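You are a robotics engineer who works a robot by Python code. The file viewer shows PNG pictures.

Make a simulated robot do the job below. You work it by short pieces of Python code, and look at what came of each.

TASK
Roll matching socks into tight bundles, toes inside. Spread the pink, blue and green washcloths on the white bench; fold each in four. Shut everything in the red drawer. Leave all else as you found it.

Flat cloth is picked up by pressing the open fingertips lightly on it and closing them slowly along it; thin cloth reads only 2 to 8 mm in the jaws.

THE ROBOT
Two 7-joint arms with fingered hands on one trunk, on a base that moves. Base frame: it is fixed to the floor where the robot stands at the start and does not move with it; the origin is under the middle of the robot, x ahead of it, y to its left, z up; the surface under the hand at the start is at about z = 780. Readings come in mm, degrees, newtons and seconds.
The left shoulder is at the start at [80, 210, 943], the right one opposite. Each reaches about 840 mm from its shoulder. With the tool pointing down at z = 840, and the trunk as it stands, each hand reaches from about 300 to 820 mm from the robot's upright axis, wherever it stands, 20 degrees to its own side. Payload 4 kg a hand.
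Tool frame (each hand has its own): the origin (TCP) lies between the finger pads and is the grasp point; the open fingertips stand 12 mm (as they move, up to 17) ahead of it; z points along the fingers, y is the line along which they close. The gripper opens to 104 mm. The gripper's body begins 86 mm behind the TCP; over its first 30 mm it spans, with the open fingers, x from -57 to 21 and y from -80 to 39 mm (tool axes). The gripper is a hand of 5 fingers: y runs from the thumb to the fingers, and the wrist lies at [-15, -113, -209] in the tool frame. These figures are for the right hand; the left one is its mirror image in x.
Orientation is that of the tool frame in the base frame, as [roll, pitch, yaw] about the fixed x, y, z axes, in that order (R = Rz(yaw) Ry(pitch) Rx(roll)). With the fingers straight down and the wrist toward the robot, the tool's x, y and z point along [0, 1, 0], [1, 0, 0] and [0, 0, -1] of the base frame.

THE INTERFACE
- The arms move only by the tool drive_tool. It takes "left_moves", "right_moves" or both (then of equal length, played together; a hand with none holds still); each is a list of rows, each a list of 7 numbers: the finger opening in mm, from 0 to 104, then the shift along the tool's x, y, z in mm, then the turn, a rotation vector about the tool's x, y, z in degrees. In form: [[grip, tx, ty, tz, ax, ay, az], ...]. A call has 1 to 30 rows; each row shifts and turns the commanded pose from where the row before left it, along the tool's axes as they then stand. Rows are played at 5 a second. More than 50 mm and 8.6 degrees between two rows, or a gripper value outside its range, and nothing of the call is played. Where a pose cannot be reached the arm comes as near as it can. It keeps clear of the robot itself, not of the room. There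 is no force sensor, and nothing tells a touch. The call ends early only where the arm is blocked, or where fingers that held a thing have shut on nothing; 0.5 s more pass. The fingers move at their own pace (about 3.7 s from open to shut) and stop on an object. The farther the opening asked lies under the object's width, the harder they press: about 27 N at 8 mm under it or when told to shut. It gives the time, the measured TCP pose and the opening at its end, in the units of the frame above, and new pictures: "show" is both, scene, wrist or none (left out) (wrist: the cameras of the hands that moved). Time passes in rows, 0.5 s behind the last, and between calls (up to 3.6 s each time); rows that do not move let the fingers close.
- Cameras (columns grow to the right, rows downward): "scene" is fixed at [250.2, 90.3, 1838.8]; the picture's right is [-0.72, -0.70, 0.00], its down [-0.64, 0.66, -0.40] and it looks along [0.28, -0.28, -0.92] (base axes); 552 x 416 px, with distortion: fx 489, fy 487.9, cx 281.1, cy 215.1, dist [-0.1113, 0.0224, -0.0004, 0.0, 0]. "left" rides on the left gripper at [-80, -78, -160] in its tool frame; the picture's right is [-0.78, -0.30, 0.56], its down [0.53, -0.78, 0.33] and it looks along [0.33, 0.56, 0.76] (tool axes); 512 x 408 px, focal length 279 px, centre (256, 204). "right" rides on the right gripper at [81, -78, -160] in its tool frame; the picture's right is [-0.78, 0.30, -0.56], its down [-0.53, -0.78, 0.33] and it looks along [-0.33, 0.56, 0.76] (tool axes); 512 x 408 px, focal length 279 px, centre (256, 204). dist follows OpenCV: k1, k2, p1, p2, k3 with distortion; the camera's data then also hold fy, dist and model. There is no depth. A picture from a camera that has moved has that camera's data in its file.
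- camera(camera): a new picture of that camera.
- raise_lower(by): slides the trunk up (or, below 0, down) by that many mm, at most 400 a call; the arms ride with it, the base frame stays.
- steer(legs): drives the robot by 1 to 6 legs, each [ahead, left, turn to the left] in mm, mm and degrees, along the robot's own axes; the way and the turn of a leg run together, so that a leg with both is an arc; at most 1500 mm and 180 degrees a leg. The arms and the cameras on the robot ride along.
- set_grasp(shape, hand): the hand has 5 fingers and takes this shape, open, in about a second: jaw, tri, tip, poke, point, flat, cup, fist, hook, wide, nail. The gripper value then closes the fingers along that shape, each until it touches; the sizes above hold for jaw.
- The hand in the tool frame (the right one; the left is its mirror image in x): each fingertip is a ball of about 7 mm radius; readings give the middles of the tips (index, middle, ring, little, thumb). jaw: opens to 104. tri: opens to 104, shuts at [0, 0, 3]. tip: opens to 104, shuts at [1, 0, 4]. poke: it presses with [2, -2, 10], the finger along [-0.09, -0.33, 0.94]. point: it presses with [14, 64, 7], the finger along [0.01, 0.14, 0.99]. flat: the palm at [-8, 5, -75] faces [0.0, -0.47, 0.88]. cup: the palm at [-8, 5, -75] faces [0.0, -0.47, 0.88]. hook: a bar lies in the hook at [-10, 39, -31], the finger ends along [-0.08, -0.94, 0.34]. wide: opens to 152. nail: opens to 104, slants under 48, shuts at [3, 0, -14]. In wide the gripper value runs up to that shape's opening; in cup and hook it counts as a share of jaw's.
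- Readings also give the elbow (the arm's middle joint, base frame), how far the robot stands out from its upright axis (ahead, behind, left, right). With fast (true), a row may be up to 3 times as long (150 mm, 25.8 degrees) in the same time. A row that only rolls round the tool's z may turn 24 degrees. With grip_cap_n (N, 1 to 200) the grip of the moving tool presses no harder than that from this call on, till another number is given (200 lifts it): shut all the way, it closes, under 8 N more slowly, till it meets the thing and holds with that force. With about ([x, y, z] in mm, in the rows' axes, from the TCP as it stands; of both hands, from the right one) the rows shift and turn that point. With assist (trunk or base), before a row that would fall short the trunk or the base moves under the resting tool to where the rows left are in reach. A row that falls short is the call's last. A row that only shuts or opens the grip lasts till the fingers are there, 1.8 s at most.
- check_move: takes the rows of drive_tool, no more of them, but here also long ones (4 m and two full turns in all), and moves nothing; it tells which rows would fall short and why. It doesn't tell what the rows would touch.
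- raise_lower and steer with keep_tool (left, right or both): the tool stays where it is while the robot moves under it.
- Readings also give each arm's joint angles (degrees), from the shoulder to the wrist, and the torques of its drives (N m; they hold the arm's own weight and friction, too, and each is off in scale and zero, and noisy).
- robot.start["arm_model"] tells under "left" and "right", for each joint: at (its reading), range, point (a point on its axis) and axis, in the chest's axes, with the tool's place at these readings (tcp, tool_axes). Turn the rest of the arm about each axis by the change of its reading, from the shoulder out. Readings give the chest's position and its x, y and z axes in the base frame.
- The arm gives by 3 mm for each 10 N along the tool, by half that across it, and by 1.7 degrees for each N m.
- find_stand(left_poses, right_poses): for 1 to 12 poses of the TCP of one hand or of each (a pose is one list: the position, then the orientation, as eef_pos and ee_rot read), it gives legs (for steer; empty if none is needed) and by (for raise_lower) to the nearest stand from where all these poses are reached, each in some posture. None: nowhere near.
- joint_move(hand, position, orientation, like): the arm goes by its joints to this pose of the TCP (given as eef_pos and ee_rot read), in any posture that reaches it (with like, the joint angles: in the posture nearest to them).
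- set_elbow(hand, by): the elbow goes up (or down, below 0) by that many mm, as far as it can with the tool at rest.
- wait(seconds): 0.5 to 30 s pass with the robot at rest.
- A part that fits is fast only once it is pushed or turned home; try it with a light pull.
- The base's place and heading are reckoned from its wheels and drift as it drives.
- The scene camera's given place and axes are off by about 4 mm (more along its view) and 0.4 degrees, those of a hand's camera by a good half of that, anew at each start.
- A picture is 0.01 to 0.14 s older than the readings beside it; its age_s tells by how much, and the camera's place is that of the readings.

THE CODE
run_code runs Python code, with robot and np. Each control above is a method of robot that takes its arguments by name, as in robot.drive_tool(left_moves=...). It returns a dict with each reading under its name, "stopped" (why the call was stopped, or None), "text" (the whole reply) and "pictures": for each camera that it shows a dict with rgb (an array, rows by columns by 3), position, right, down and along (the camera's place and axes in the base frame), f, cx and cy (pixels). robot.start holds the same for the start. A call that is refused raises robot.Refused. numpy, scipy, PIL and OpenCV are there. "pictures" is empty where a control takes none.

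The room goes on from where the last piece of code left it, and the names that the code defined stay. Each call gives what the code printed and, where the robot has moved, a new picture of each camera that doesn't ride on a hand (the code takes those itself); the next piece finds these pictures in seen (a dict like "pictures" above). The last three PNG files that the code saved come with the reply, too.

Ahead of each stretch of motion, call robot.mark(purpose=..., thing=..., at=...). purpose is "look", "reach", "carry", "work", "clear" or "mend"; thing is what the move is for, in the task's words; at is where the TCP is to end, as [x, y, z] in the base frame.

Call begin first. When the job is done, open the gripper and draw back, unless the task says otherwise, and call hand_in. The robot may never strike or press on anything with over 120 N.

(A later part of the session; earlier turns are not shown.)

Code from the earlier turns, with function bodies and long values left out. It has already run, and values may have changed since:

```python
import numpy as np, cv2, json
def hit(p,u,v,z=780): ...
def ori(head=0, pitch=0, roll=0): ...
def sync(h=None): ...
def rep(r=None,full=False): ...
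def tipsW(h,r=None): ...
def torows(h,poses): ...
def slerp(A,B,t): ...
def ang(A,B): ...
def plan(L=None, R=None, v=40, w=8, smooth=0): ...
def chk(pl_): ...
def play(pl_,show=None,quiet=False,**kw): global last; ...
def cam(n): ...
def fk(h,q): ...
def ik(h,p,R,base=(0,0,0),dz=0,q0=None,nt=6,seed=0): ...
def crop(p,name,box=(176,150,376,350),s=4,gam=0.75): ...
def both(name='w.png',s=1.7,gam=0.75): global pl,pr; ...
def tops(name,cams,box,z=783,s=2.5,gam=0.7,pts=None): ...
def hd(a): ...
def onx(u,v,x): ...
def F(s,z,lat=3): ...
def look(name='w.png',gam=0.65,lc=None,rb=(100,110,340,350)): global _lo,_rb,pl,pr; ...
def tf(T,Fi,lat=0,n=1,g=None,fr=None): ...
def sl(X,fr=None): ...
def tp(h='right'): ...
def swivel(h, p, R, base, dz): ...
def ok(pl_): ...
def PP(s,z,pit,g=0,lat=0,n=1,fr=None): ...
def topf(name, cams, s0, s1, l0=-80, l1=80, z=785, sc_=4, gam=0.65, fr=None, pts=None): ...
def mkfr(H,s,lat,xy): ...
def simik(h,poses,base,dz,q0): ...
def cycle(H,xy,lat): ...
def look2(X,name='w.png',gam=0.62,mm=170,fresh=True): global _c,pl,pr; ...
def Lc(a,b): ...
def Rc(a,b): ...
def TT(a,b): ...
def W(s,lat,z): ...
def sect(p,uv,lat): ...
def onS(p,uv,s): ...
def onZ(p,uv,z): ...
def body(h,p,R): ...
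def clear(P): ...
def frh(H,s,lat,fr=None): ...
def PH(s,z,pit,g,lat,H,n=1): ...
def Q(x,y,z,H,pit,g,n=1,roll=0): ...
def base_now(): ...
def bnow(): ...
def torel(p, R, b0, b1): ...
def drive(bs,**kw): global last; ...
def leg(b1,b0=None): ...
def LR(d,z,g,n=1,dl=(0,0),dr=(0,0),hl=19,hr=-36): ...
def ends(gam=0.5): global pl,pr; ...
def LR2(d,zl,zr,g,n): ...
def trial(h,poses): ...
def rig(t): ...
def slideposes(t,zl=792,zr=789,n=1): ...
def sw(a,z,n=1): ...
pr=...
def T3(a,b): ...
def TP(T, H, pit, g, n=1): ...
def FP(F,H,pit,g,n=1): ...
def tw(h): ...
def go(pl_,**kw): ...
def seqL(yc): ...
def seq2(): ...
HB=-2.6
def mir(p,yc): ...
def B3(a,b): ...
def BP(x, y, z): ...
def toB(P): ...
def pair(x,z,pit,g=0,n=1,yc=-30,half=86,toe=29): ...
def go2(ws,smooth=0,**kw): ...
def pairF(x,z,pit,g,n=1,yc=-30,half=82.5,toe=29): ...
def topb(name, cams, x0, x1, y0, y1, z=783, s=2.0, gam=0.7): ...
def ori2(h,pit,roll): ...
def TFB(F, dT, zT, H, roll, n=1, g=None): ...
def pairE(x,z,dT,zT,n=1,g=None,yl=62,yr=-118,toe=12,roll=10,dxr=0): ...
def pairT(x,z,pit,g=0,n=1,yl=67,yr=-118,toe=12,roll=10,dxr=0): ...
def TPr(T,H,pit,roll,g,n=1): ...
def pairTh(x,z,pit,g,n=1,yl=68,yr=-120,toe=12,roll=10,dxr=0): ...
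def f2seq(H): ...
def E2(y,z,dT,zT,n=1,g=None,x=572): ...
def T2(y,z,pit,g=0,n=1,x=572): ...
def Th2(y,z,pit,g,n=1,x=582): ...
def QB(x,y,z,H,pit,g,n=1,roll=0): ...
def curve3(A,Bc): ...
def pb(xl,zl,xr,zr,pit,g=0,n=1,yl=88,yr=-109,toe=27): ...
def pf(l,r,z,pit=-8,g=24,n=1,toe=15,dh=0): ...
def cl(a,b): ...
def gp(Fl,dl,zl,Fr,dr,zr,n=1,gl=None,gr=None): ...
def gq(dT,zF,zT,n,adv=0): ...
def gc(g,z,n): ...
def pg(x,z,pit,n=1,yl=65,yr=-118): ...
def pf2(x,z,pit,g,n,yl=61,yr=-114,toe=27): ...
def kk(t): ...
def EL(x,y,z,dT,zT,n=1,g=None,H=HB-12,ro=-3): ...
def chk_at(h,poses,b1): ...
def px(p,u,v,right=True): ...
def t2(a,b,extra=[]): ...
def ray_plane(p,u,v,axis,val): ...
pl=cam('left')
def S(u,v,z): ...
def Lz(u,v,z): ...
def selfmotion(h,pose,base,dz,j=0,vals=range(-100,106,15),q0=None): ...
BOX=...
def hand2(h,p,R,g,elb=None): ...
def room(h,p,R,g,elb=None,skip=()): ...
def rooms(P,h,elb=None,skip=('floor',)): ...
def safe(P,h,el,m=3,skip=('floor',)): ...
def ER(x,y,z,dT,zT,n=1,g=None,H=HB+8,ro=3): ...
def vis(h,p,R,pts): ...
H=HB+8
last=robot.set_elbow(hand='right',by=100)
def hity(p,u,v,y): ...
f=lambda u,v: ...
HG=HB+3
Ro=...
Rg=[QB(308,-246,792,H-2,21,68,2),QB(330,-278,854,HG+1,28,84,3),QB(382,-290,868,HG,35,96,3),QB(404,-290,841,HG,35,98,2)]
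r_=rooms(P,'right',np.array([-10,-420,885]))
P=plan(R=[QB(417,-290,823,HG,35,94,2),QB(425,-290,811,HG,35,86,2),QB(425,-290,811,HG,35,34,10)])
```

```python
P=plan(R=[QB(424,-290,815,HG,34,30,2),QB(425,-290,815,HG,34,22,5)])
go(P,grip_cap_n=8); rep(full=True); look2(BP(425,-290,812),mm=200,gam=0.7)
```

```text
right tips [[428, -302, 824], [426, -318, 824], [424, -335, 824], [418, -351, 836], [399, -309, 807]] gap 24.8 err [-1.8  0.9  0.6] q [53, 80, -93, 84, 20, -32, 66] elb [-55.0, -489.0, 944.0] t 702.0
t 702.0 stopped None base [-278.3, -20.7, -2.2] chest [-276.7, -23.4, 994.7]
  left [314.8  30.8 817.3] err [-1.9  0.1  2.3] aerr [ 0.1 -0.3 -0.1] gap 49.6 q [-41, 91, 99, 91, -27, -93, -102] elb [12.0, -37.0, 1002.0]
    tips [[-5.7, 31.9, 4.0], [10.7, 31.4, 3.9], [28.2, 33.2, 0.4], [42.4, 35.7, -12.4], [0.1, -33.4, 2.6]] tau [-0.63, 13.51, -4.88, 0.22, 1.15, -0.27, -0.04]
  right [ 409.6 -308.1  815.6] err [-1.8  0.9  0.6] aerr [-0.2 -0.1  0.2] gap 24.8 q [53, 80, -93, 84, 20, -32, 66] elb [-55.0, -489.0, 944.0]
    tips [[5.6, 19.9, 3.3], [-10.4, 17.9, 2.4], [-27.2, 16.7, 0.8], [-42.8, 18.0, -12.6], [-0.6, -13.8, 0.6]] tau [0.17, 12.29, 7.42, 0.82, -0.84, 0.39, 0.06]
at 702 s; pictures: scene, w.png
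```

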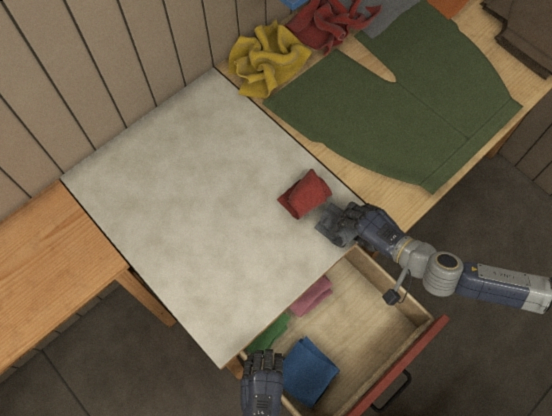

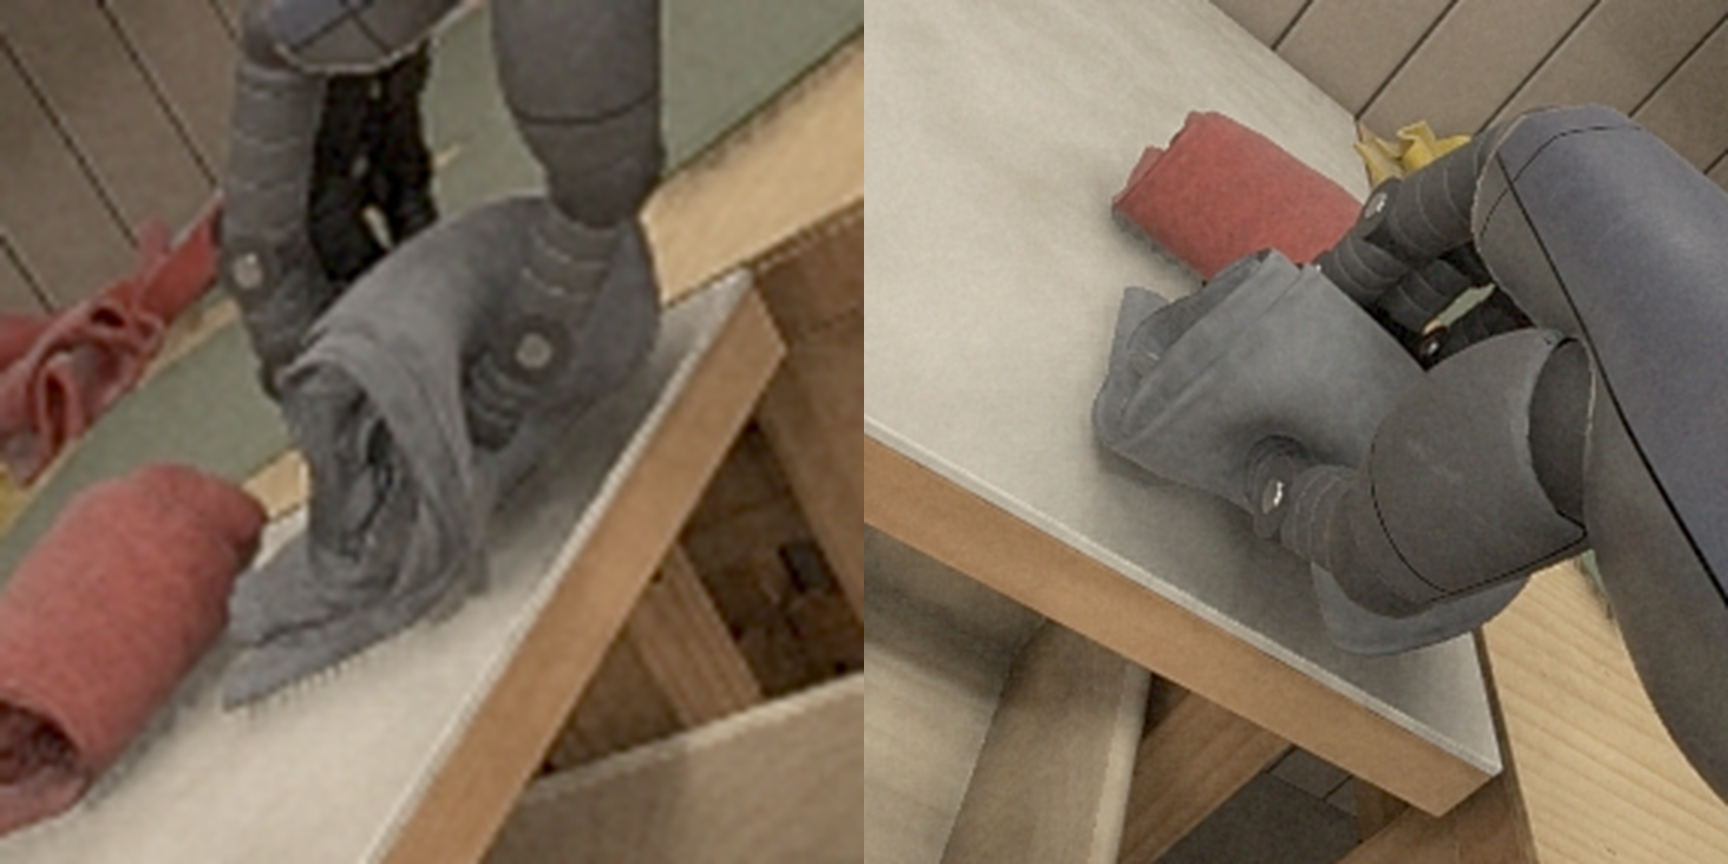

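```python
robot.mark(purpose='carry',thing='grey socks',at=BP(308,-236,616).tolist())
Rs=[QB(423,-290,832,HG,33,12,2),QB(402,-282,866,HG,29,12,2),QB(358,-256,872,HG,22,12,3),QB(328,-236,825,HG,16,12,3)]
P=plan(R=Rs,smooth=1); safe(P,'right',np.array(last['right_elbow'])); go(P,grip_cap_n=8); rep(full=True); look2(BP(330,-245,790),mm=240,gam=0.7); both('g.png')
```

```text
room (26, 'thumb', 'slab')
   right tips [[332, -243, 826], [331, -261, 827], [327, -277, 829], [326, -293, 843], [303, -250, 819]] gap 18.0 err [-1.7  0.7  0.4] q [52, 98, -96, 100, 49, -50, 65] elb [-52.0, -489.0, 1036.0] t 704.5
t 704.5 stopped None base [-278.3, -20.7, -2.2] chest [-276.8, -23.3, 994.5]
  left [314.9  30.8 817.1] err [-1.8  0.1  2.1] aerr [ 0.1 -0.3 -0.1] gap 49.6 q [-41, 91, 99, 91, -27, -93, -102] elb [12.0, -37.0, 1001.0]
    tips [[-5.7, 31.9, 4.0], [10.7, 31.4, 3.9], [28.2, 33.2, 0.4], [42.4, 35.7, -12.4], [0.1, -33.4, 2.6]] tau [-0.54, 13.83, -5.07, 0.54, 1.09, -0.36, 0.03]
  right [ 315.3 -249.9  825.4] err [-1.7  0.7  0.4] aerr [-0.1 -0.2  0.1] gap 18.0 q [52, 98, -96, 100, 49, -50, 65] elb [-52.0, -489.0, 1036.0]
    tips [[6.8, 16.7, 4.0], [-10.9, 14.9, 3.0], [-27.7, 12.0, 0.2], [-43.0, 14.4, -13.6], [0.4, -13.2, 2.4]] tau [-0.14, 11.41, 7.59, -0.71, -0.91, 0.34, 0.05]
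at 706 s; pictures: scene, w.png, g.png
```

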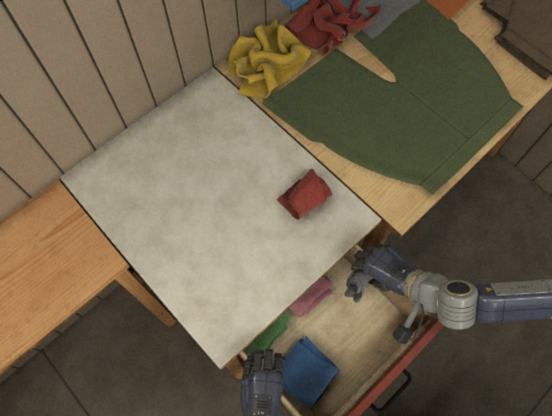

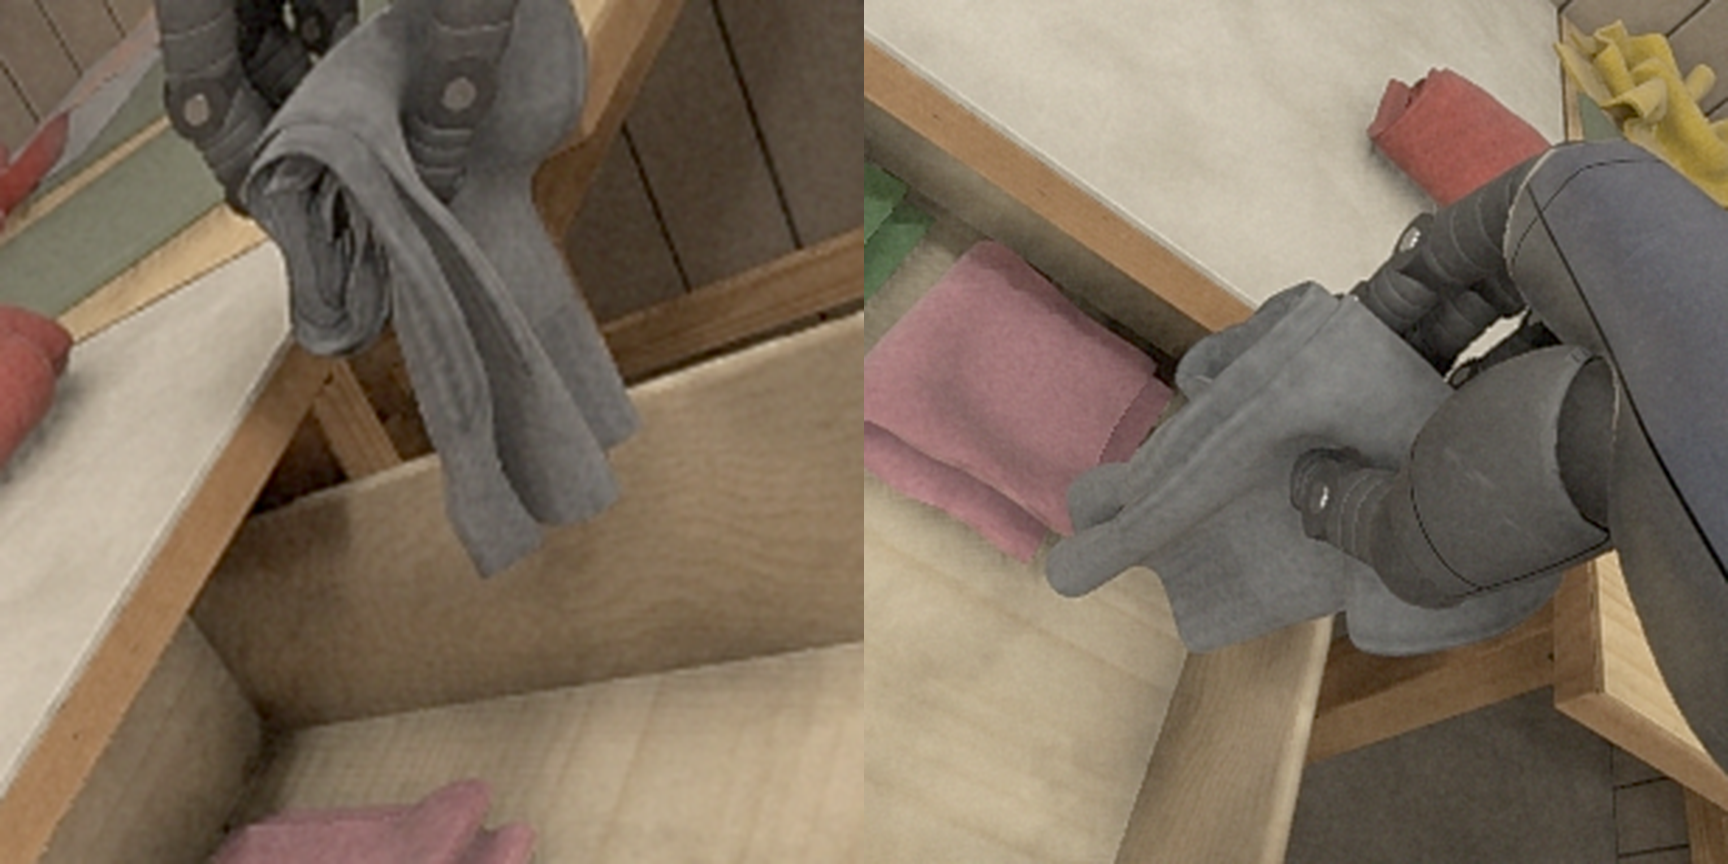

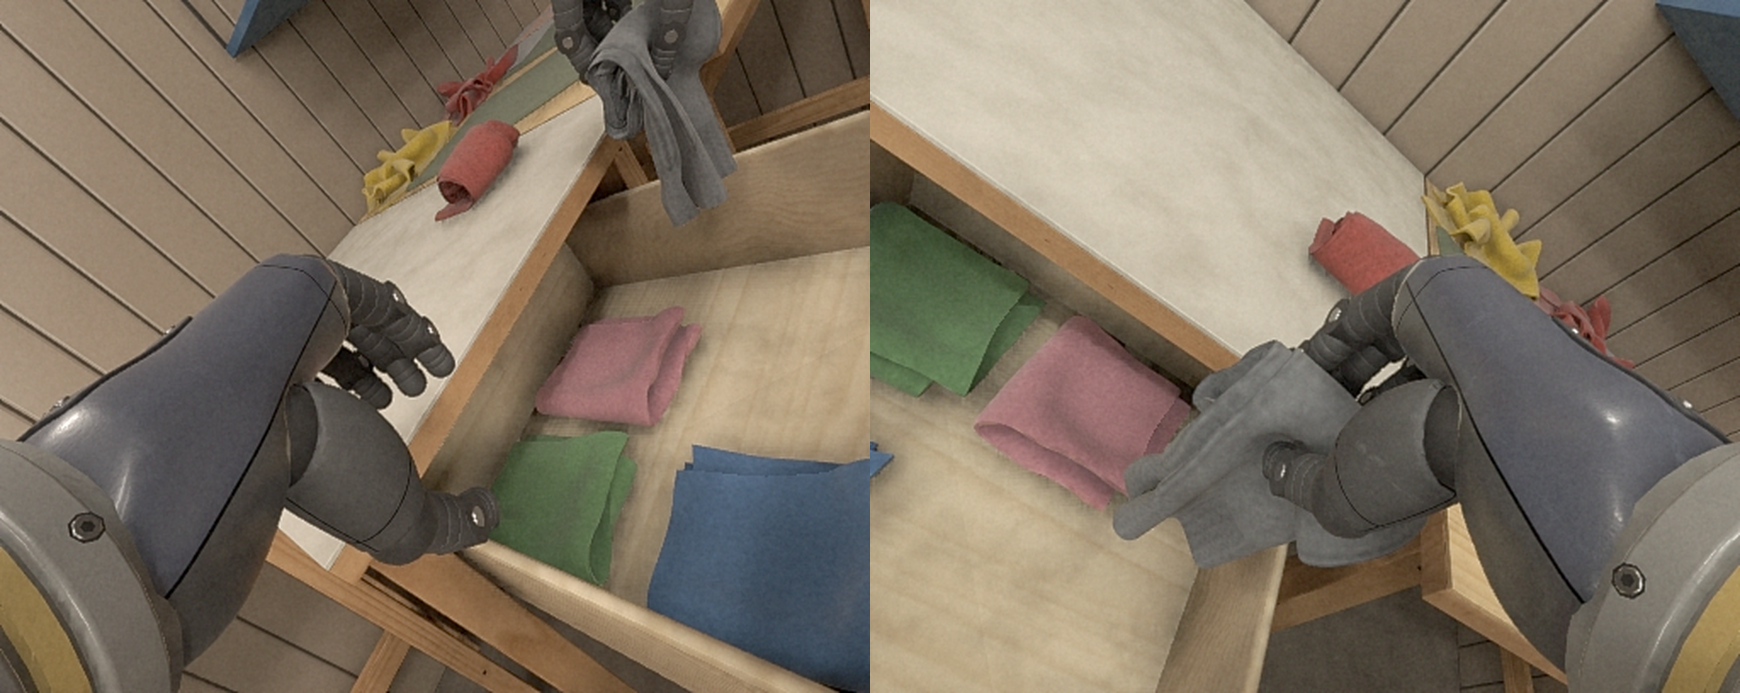

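```python
for a,b in(((487,577),(1075,487)),((560,525),(1055,585)),((622,495),(1130,570)),((640,430),(1190,650)),((335,355),(1180,385)),((555,150),(1360,648)),((245,190),(1310,283))):
    X,e=T3(a,b); print(np.round(toB(X)),e)
```

```text
[ 335. -201.  723.] 4.9
[ 310. -208.  727.] 1.5
[ 314. -228.  722.] 12.7
[ 309. -257.  720.] 4.8
[ 335. -198.  801.] 2.1
[ 298. -268.  800.] 3.7
[ 340. -204.  849.] 0.5
at 706 s; pictures: none, as the robot has not moved
```

```python
YG=-236
Rs=[QB(332,YG,760,HG,17,12),QB(346,YG,712,HG,22,12),QB(356,YG,689,HG,25,12,2)]
R2=[QB(338,YG,679,HG,21,12,2),QB(312,YG,666,HG,14,12,2),QB(292,YG,646,HG,7,12,2)]
P=plan(R=Rs+R2,v=30); safe(P,'right',np.array([-60,-450,900])); go(P); rep(); look2(BP(320,-240,620),mm=220,gam=0.7)
```

```text
room (16, 'fing', 'slab')
   right tips [[297, -241, 645], [295, -259, 645], [292, -276, 648], [293, -291, 662], [267, -248, 643]] gap 18.0 err [-1.2  0.9  0.6] q [50, 78, -112, 94, 31, -46, 71] elb [-43.0, -481.0, 941.0] t 709.8
t 709.8 stopped None base [-278.3, -20.7, -2.2] chest [-276.8, -23.3, 993.7]
  left [314.8  30.7 817.3] err [-1.9  0.   2.3] aerr [ 0.1 -0.3 -0.2] gap 49.6 q [-42, 91, 99, 91, -27, -93, -102] elb [12.0, -37.0, 1001.0]
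  right [ 279.8 -248.1  646.6] err [-1.2  0.9  0.6] aerr [-0.1 -0.1 -0.1] gap 18.0 q [50, 78, -112, 94, 31, -46, 71] elb [-43.0, -481.0, 941.0]
at 710 s; pictures: scene, w.png
```

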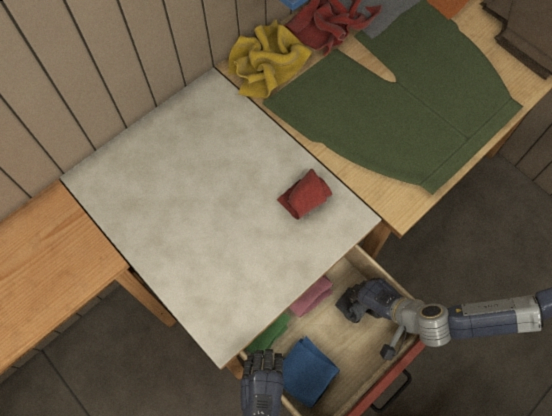

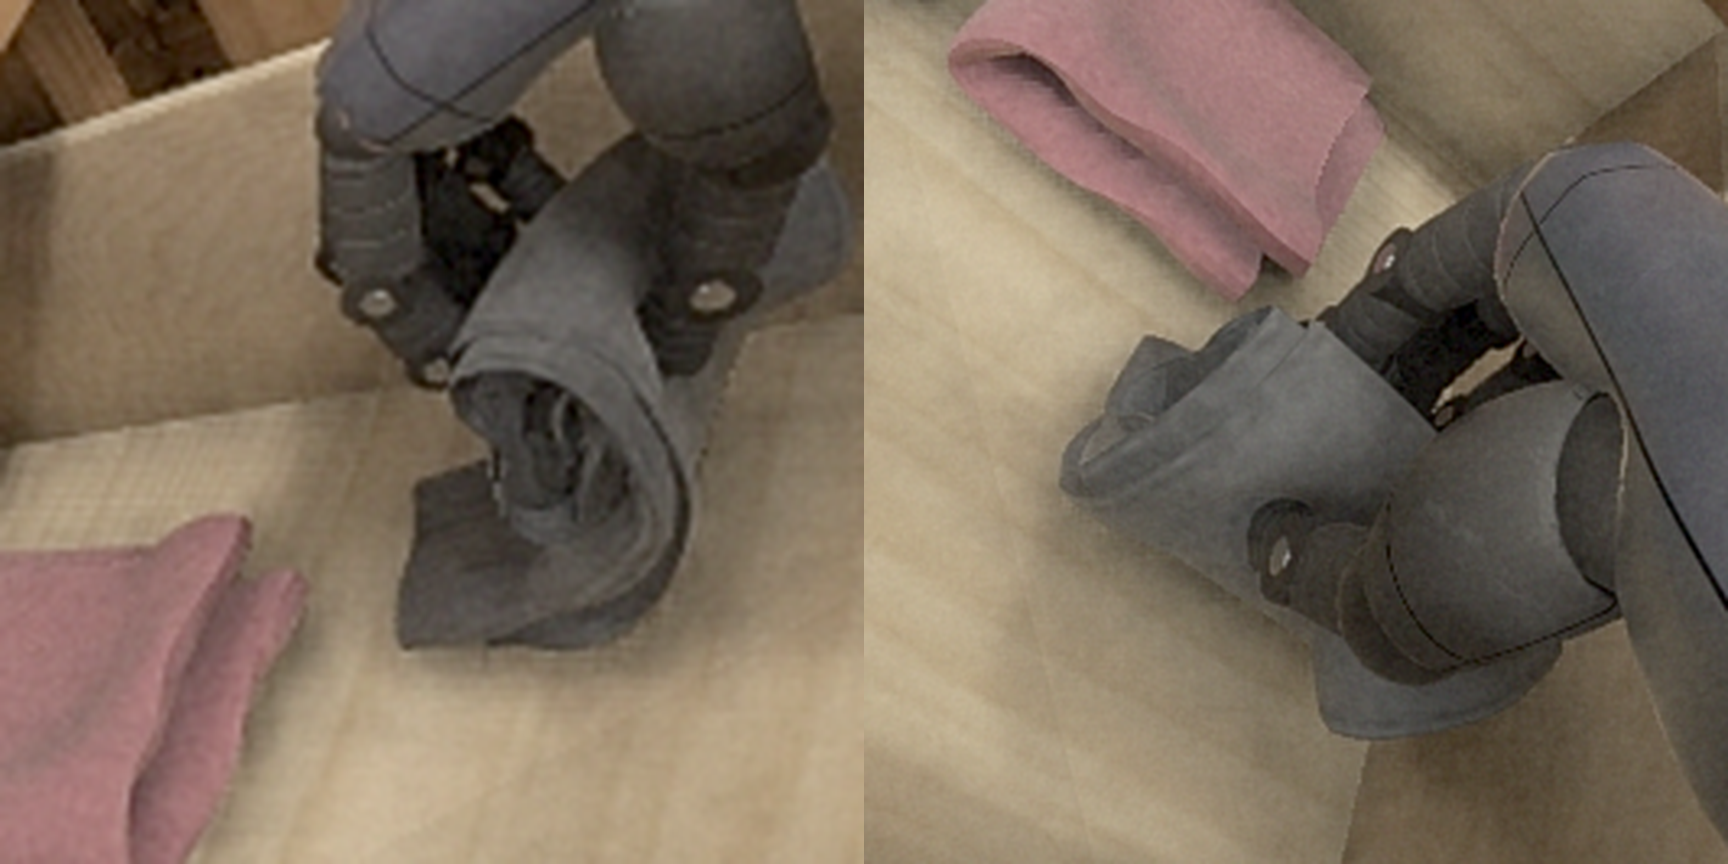

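```python
X,e=T3((403,647),(1143,337)); print(np.round(toB(X)),e, np.round(toB(hit(pl,*Lc(418,483),585))))
R2=[QB(278,YG,632,HG,1,12,2),QB(271,YG,619,HG,-4,12,2)]
P=plan(R=R2); safe(P,'right',np.array([-60,-450,900])); go(P); rep(); look2(BP(300,-240,605),mm=200,gam=0.7)
```

```text
[ 343. -200.  587.] 1.1 [ 357. -265.  585.]
room (20, 'knuck', 'wr')
   right tips [[276, -241, 615], [275, -258, 616], [272, -275, 619], [275, -290, 633], [246, -247, 619]] gap 18.0 err [-0.2  0.6  1.3] q [46, 81, -114, 89, 49, -46, 62] elb [-24.0, -470.0, 956.0] t 711.5
t 711.5 stopped None base [-278.3, -20.7, -2.2] chest [-276.8, -23.3, 995.0]
  left [314.8  30.8 817.2] err [-1.9  0.1  2.2] aerr [ 0.1 -0.3 -0.1] gap 49.6 q [-41, 91, 99, 91, -27, -93, -102] elb [12.0, -37.0, 1002.0]
  right [ 259.8 -247.5  620.3] err [-0.2  0.6  1.3] aerr [-0.   0.1  0. ] gap 18.0 q [46, 81, -114, 89, 49, -46, 62] elb [-24.0, -470.0, 956.0]
at 712 s; pictures: scene, w.png
```

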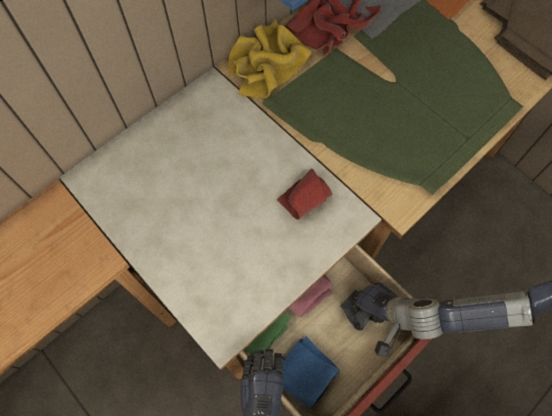

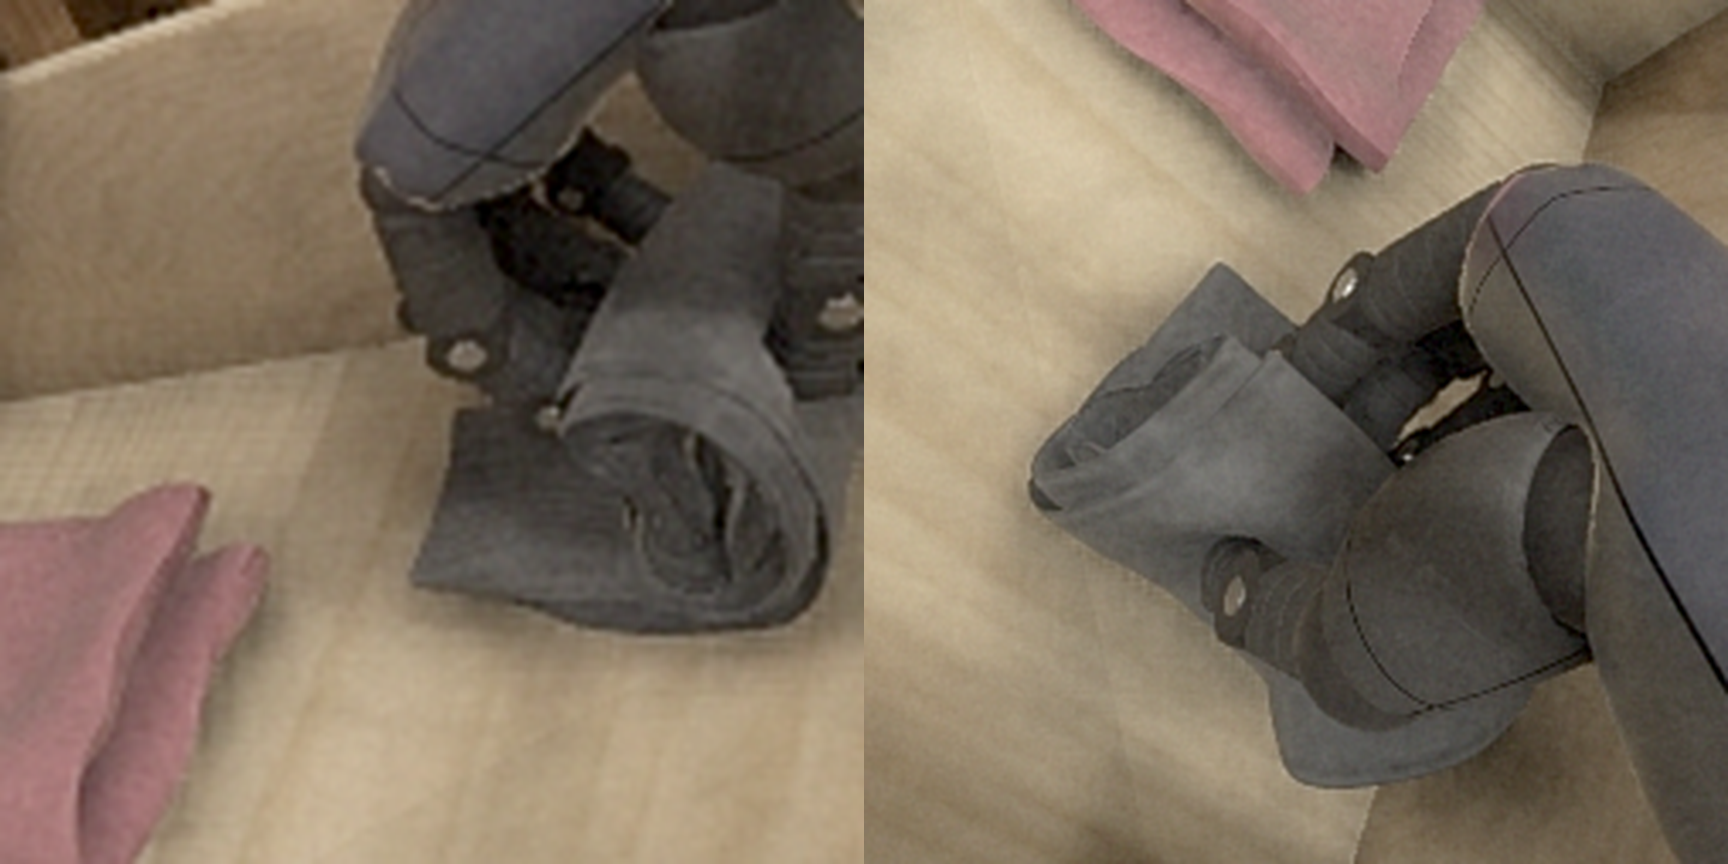

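```python
robot.mark(purpose='work',thing='grey socks',at=BP(298,YG,612).tolist())
R2=[QB(280,YG,617,HG,-17,12,2),QB(290,YG,614,HG,-31,12,2),QB(298,YG,612,HG,-42,12,2)]
R3=[QB(298,YG,616,HG,-40,26,3),QB(308,YG,624,HG,-32,38,3),QB(322,YG,642,HG,-19,46,3),QB(322,YG,675,HG,-4,50,2),QB(312,YG,730,HG,8,56,2)]
P=plan(R=R2+R3); print(ok(P),rooms(P,'right',np.array([-20,-450,950])))
P=plan(R=R2); safe(P,'right',np.array([-60,-450,900])); go(P); rep(); look2(BP(300,-240,605),mm=200,gam=0.7)
```

```text
True [(21, 'knuck', 'wr'), (21, 'knuck', 'wr'), (21, 'knuck', 'wr'), (21, 'knuck', 'wr'), (22, 'fing', 'wr'), (10, 'flange', 'slab'), (12, 'flange', 'slab'), (13, 'palm', 'slab'), (13, 'palm', 'slab'), (13, 'palm', 'slab'), (14, 'palm', 'slab'), (16, 'palm', 'slab'), (20, 'palm', 'slab'), (17, 'palm', 'slab'), (13, 'palm', 'slab'), (16, 'palm', 'slab'), (18, 'knuck', 'slab'), (26, 'knuck', 'slab'), (28, 'fing', 'slab')]
room (10, 'flange', 'slab')
   right tips [[296, -241, 599], [296, -259, 601], [296, -276, 605], [307, -291, 614], [275, -248, 620]] gap 17.9 err [-0.5  0.9  1.3] q [16, 78, -104, 30, 97, -78, 12] elb [66.0, -345.0, 937.0] t 713.5
t 713.5 stopped None base [-278.3, -20.7, -2.2] chest [-276.4, -23.0, 993.3]
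  left [314.8  31.  817.3] err [-1.9  0.3  2.3] aerr [ 0.1 -0.3 -0.1] gap 49.6 q [-42, 91, 99, 91, -27, -93, -102] elb [11.0, -37.0, 1001.0]
  right [ 286.5 -248.4  613.3] err [-0.5  0.9  1.3] aerr [-0.   0.3  0.2] gap 17.9 q [16, 78, -104, 30, 97, -78, 12] elb [66.0, -345.0, 937.0]
at 714 s; pictures: scene, w.png
```

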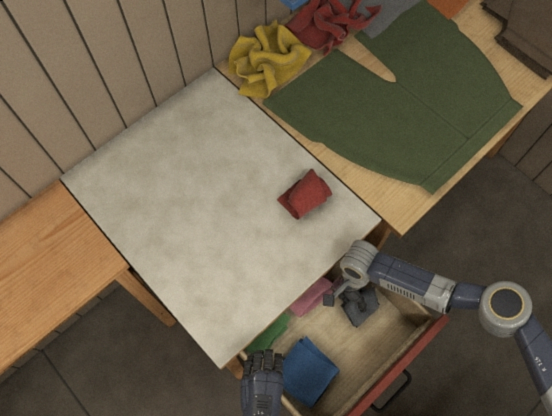

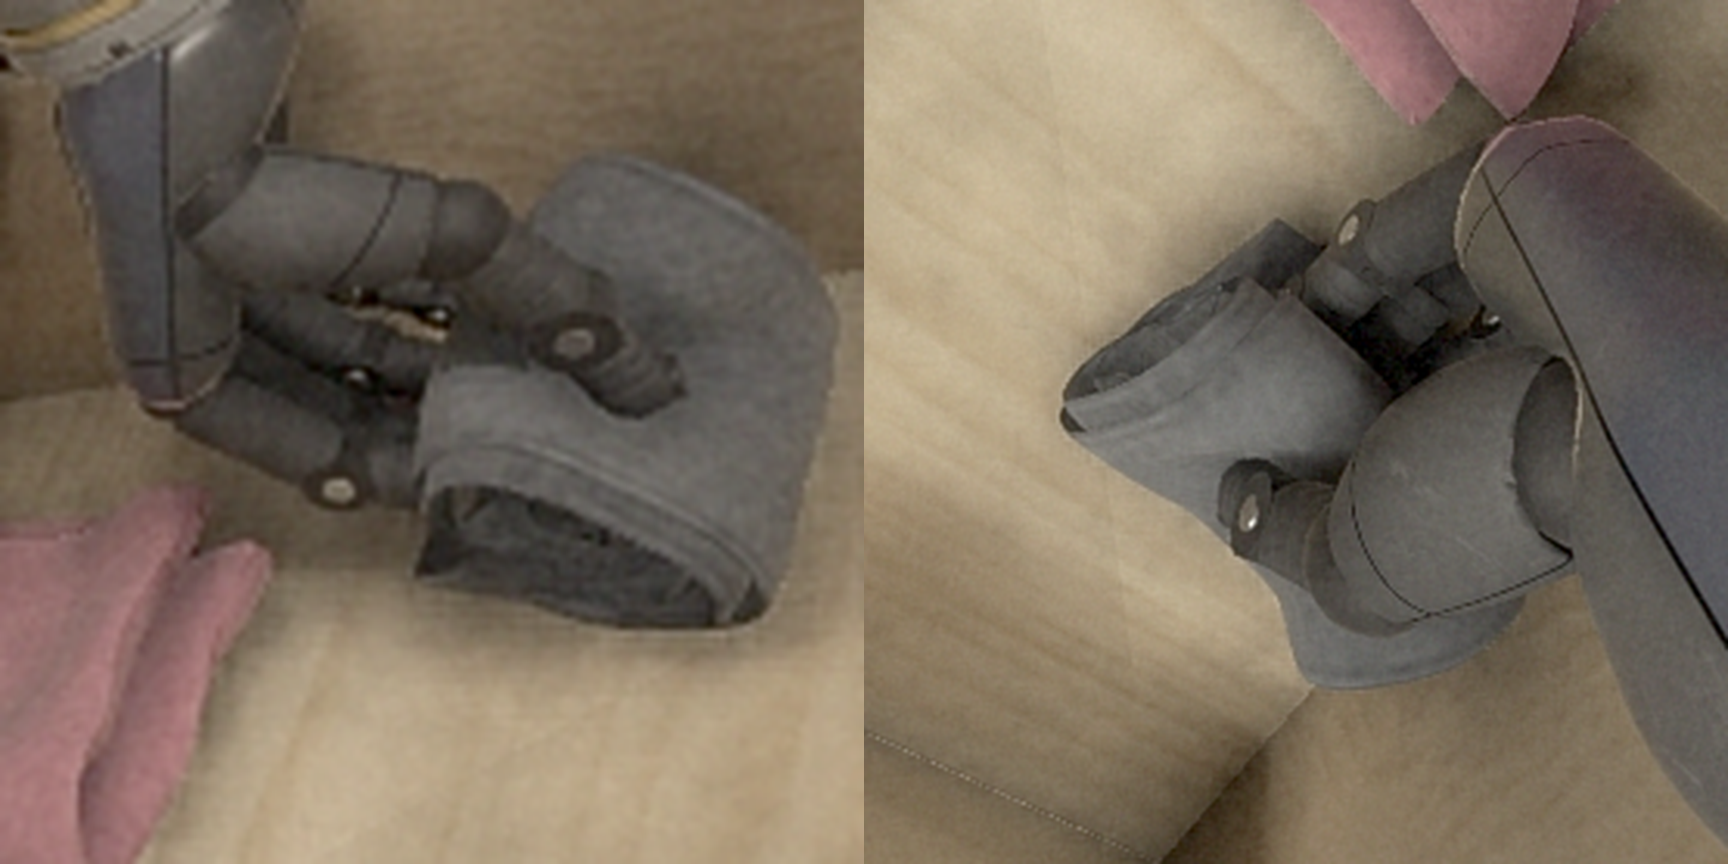

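```python
robot.mark(purpose='clear',thing='grey socks',at=BP(312,YG,730).tolist())
R3=[FP(BP(311,YG,599),HG,-40,30,3),FP(BP(325,YG,600),HG,-32,40,3),FP(BP(342,YG,607),HG,-24,50,3),FP(BP(352,YG,634),HG,-14,56,2),FP(BP(352,YG,675),HG,-2,60,2),QB(308,YG,735,HG,10,64,2)]
P=plan(R=R3); safe(P,'right',np.array([0,-400,930]),m=6); go(P); rep(); look2(BP(295,-245,605),mm=200,gam=0.7)
topb('t.png',[pl,pr,cam('scene')],200,440,-330,-70,z=605,s=2)
```

```text
room (13, 'flange', 'slab')
   right tips [[334, -242, 739], [335, -259, 739], [334, -276, 743], [335, -291, 755], [258, -251, 727]] gap 63.8 err [-1.   1.1  1.5] q [50, 93, -108, 99, 44, -46, 71] elb [-39.0, -483.0, 1016.0] t 717.2
t 717.2 stopped None base [-278.3, -20.7, -2.2] chest [-276.6, -23.2, 992.4]
  left [315.2  30.9 817.1] err [-1.5  0.2  2.1] aerr [ 0.  -0.2 -0.1] gap 49.6 q [-41, 91, 99, 91, -27, -93, -102] elb [12.0, -37.0, 1000.0]
  right [ 296.  -248.6  736.5] err [-1.   1.1  1.5] aerr [-0.1 -0.   0.1] gap 63.8 q [50, 93, -108, 99, 44, -46, 71] elb [-39.0, -483.0, 1016.0]
at 717 s; pictures: scene, w.png, t.png
```

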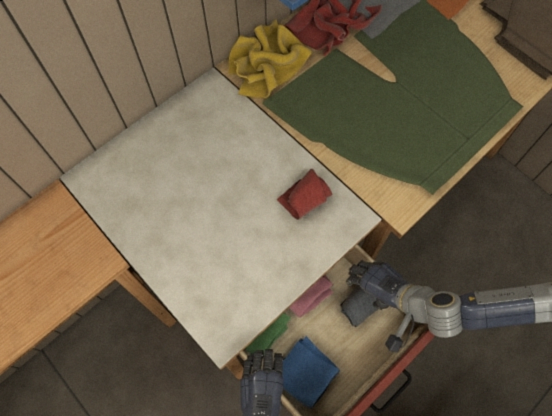

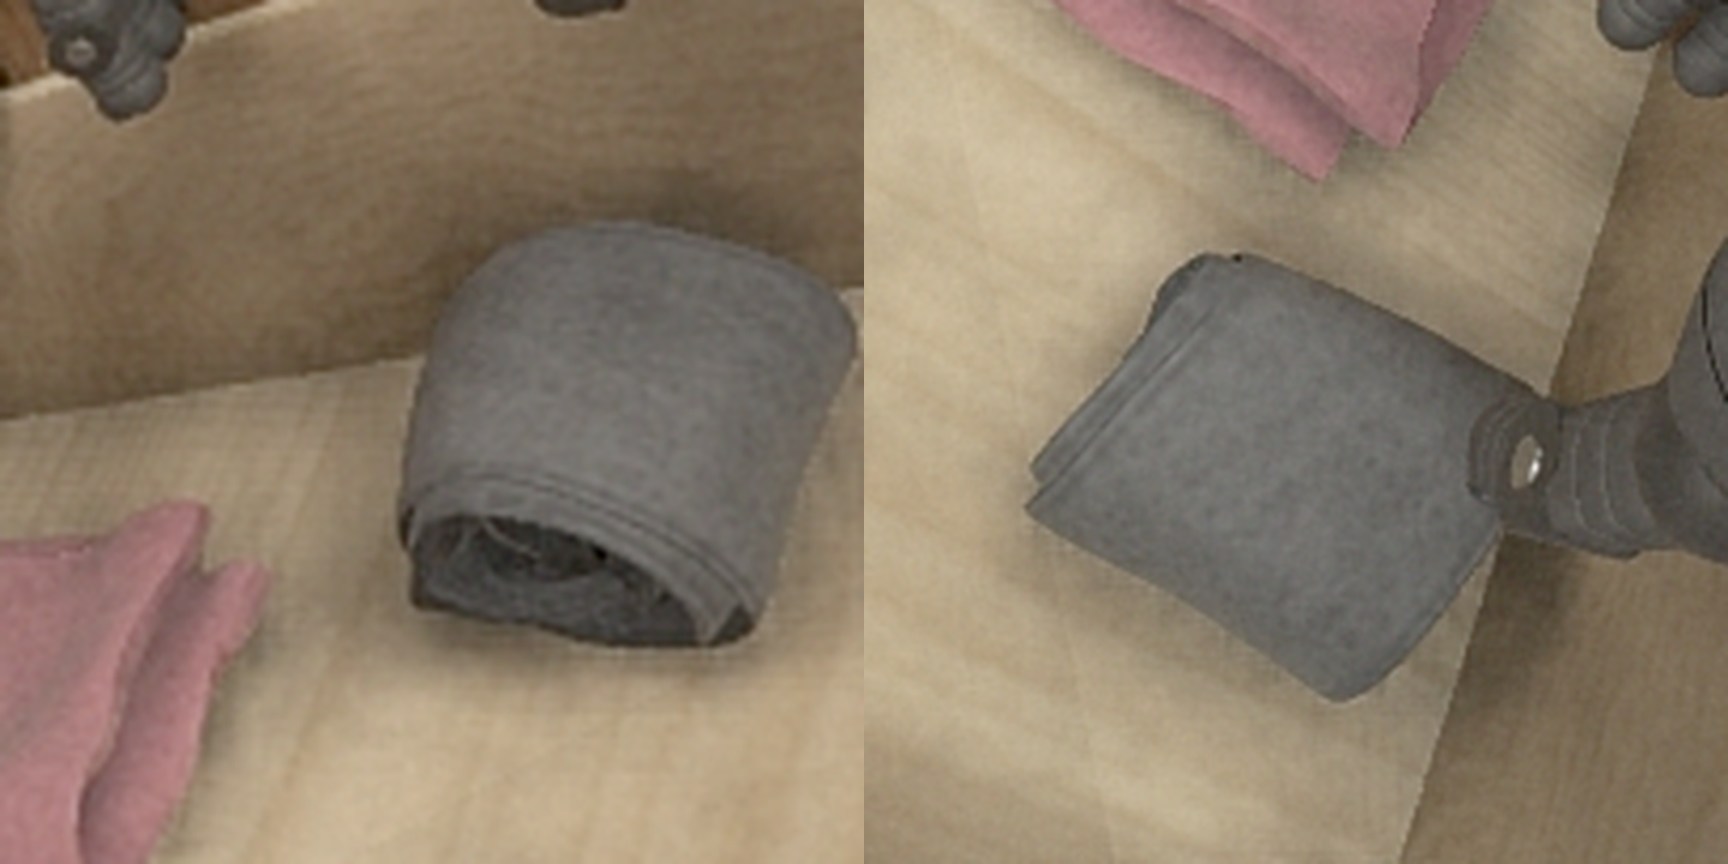

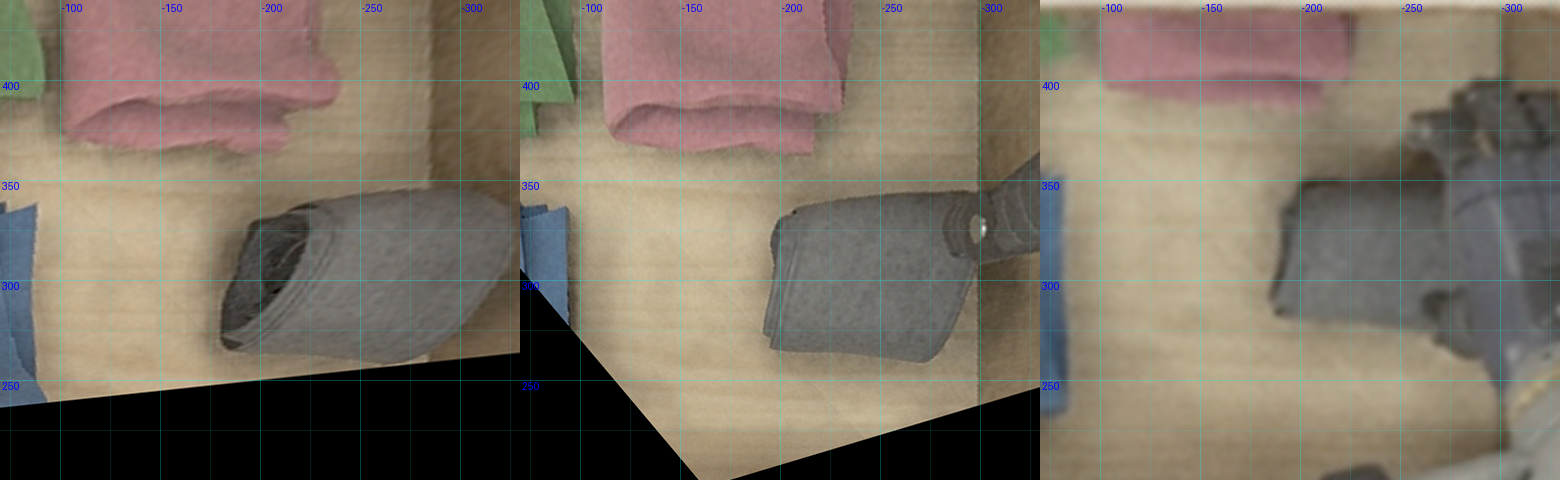

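```python
HR=HB+2; YR=-272
Rs=[QB(314,-244,800,HG,14,70,2),QB(365,-256,868,HG,18,76,3),QB(470,-268,888,HR,20,84,3),QB(525,YR,872,HR,20,86,2),QB(540,YR,842,HR,20,86,2)]
Re=[QB(552,YR,809,HR,20,82,3)]
P=plan(R=Rs+Re,smooth=1); print(ok(P),rooms(P,'right',np.array([30,-400,1000])))
```

```text
True [(36, 'fing', 'slab'), (37, 'tip', 'slab'), (48, 'tip', 'slab'), (67, 'tip', 'slab'), (87, 'tip', 'slab'), (80, 'thumb', 'slab'), (76, 'thumb', 'slab'), (78, 'thumb', 'slab'), (74, 'thumb', 'slab'), (64, 'thumb', 'slab'), (51, 'thumb', 'slab'), (37, 'thumb', 'slab'), (25, 'thumb', 'slab'), (14, 'thumb', 'slab'), (3, 'thumb', 'slab')]
at 717 s; pictures: scene
```

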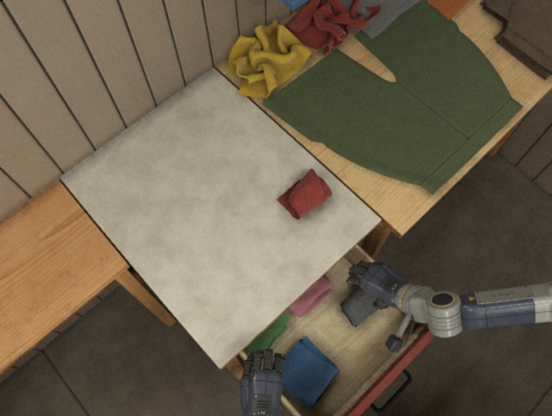

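```python
robot.mark(purpose='reach',thing='red socks',at=BP(552,YR,809).tolist())
go(plan(R=Rs,smooth=1)); rep(); look2(BP(552,-280,806),mm=200,gam=0.7)
topb('t.png',[pr,cam('scene')],480,640,-380,-200,z=806,s=3.5)
```

```text
right tips [[575, -290, 857], [575, -307, 857], [573, -324, 861], [566, -338, 875], [479, -295, 823]] gap 87.1 err [-0.8  0.8  1.5] q [23, 91, -91, 36, 74, -35, 20] elb [54.0, -383.0, 1002.0] t 720.1
t 720.1 stopped None base [-278.3, -20.7, -2.2] chest [-276.1, -23.1, 994.2]
  left [314.9  30.9 817.3] err [-1.8  0.2  2.3] aerr [ 0.1 -0.3 -0.1] gap 49.6 q [-42, 91, 99, 91, -27, -93, -102] elb [11.0, -37.0, 1001.9]
  right [ 526.3 -295.4  843.5] err [-0.8  0.8  1.5] aerr [-0.1  0.  -0.2] gap 87.1 q [23, 91, -91, 36, 74, -35, 20] elb [54.0, -383.0, 1002.0]
at 720 s; pictures: scene, w.png, t.png
```

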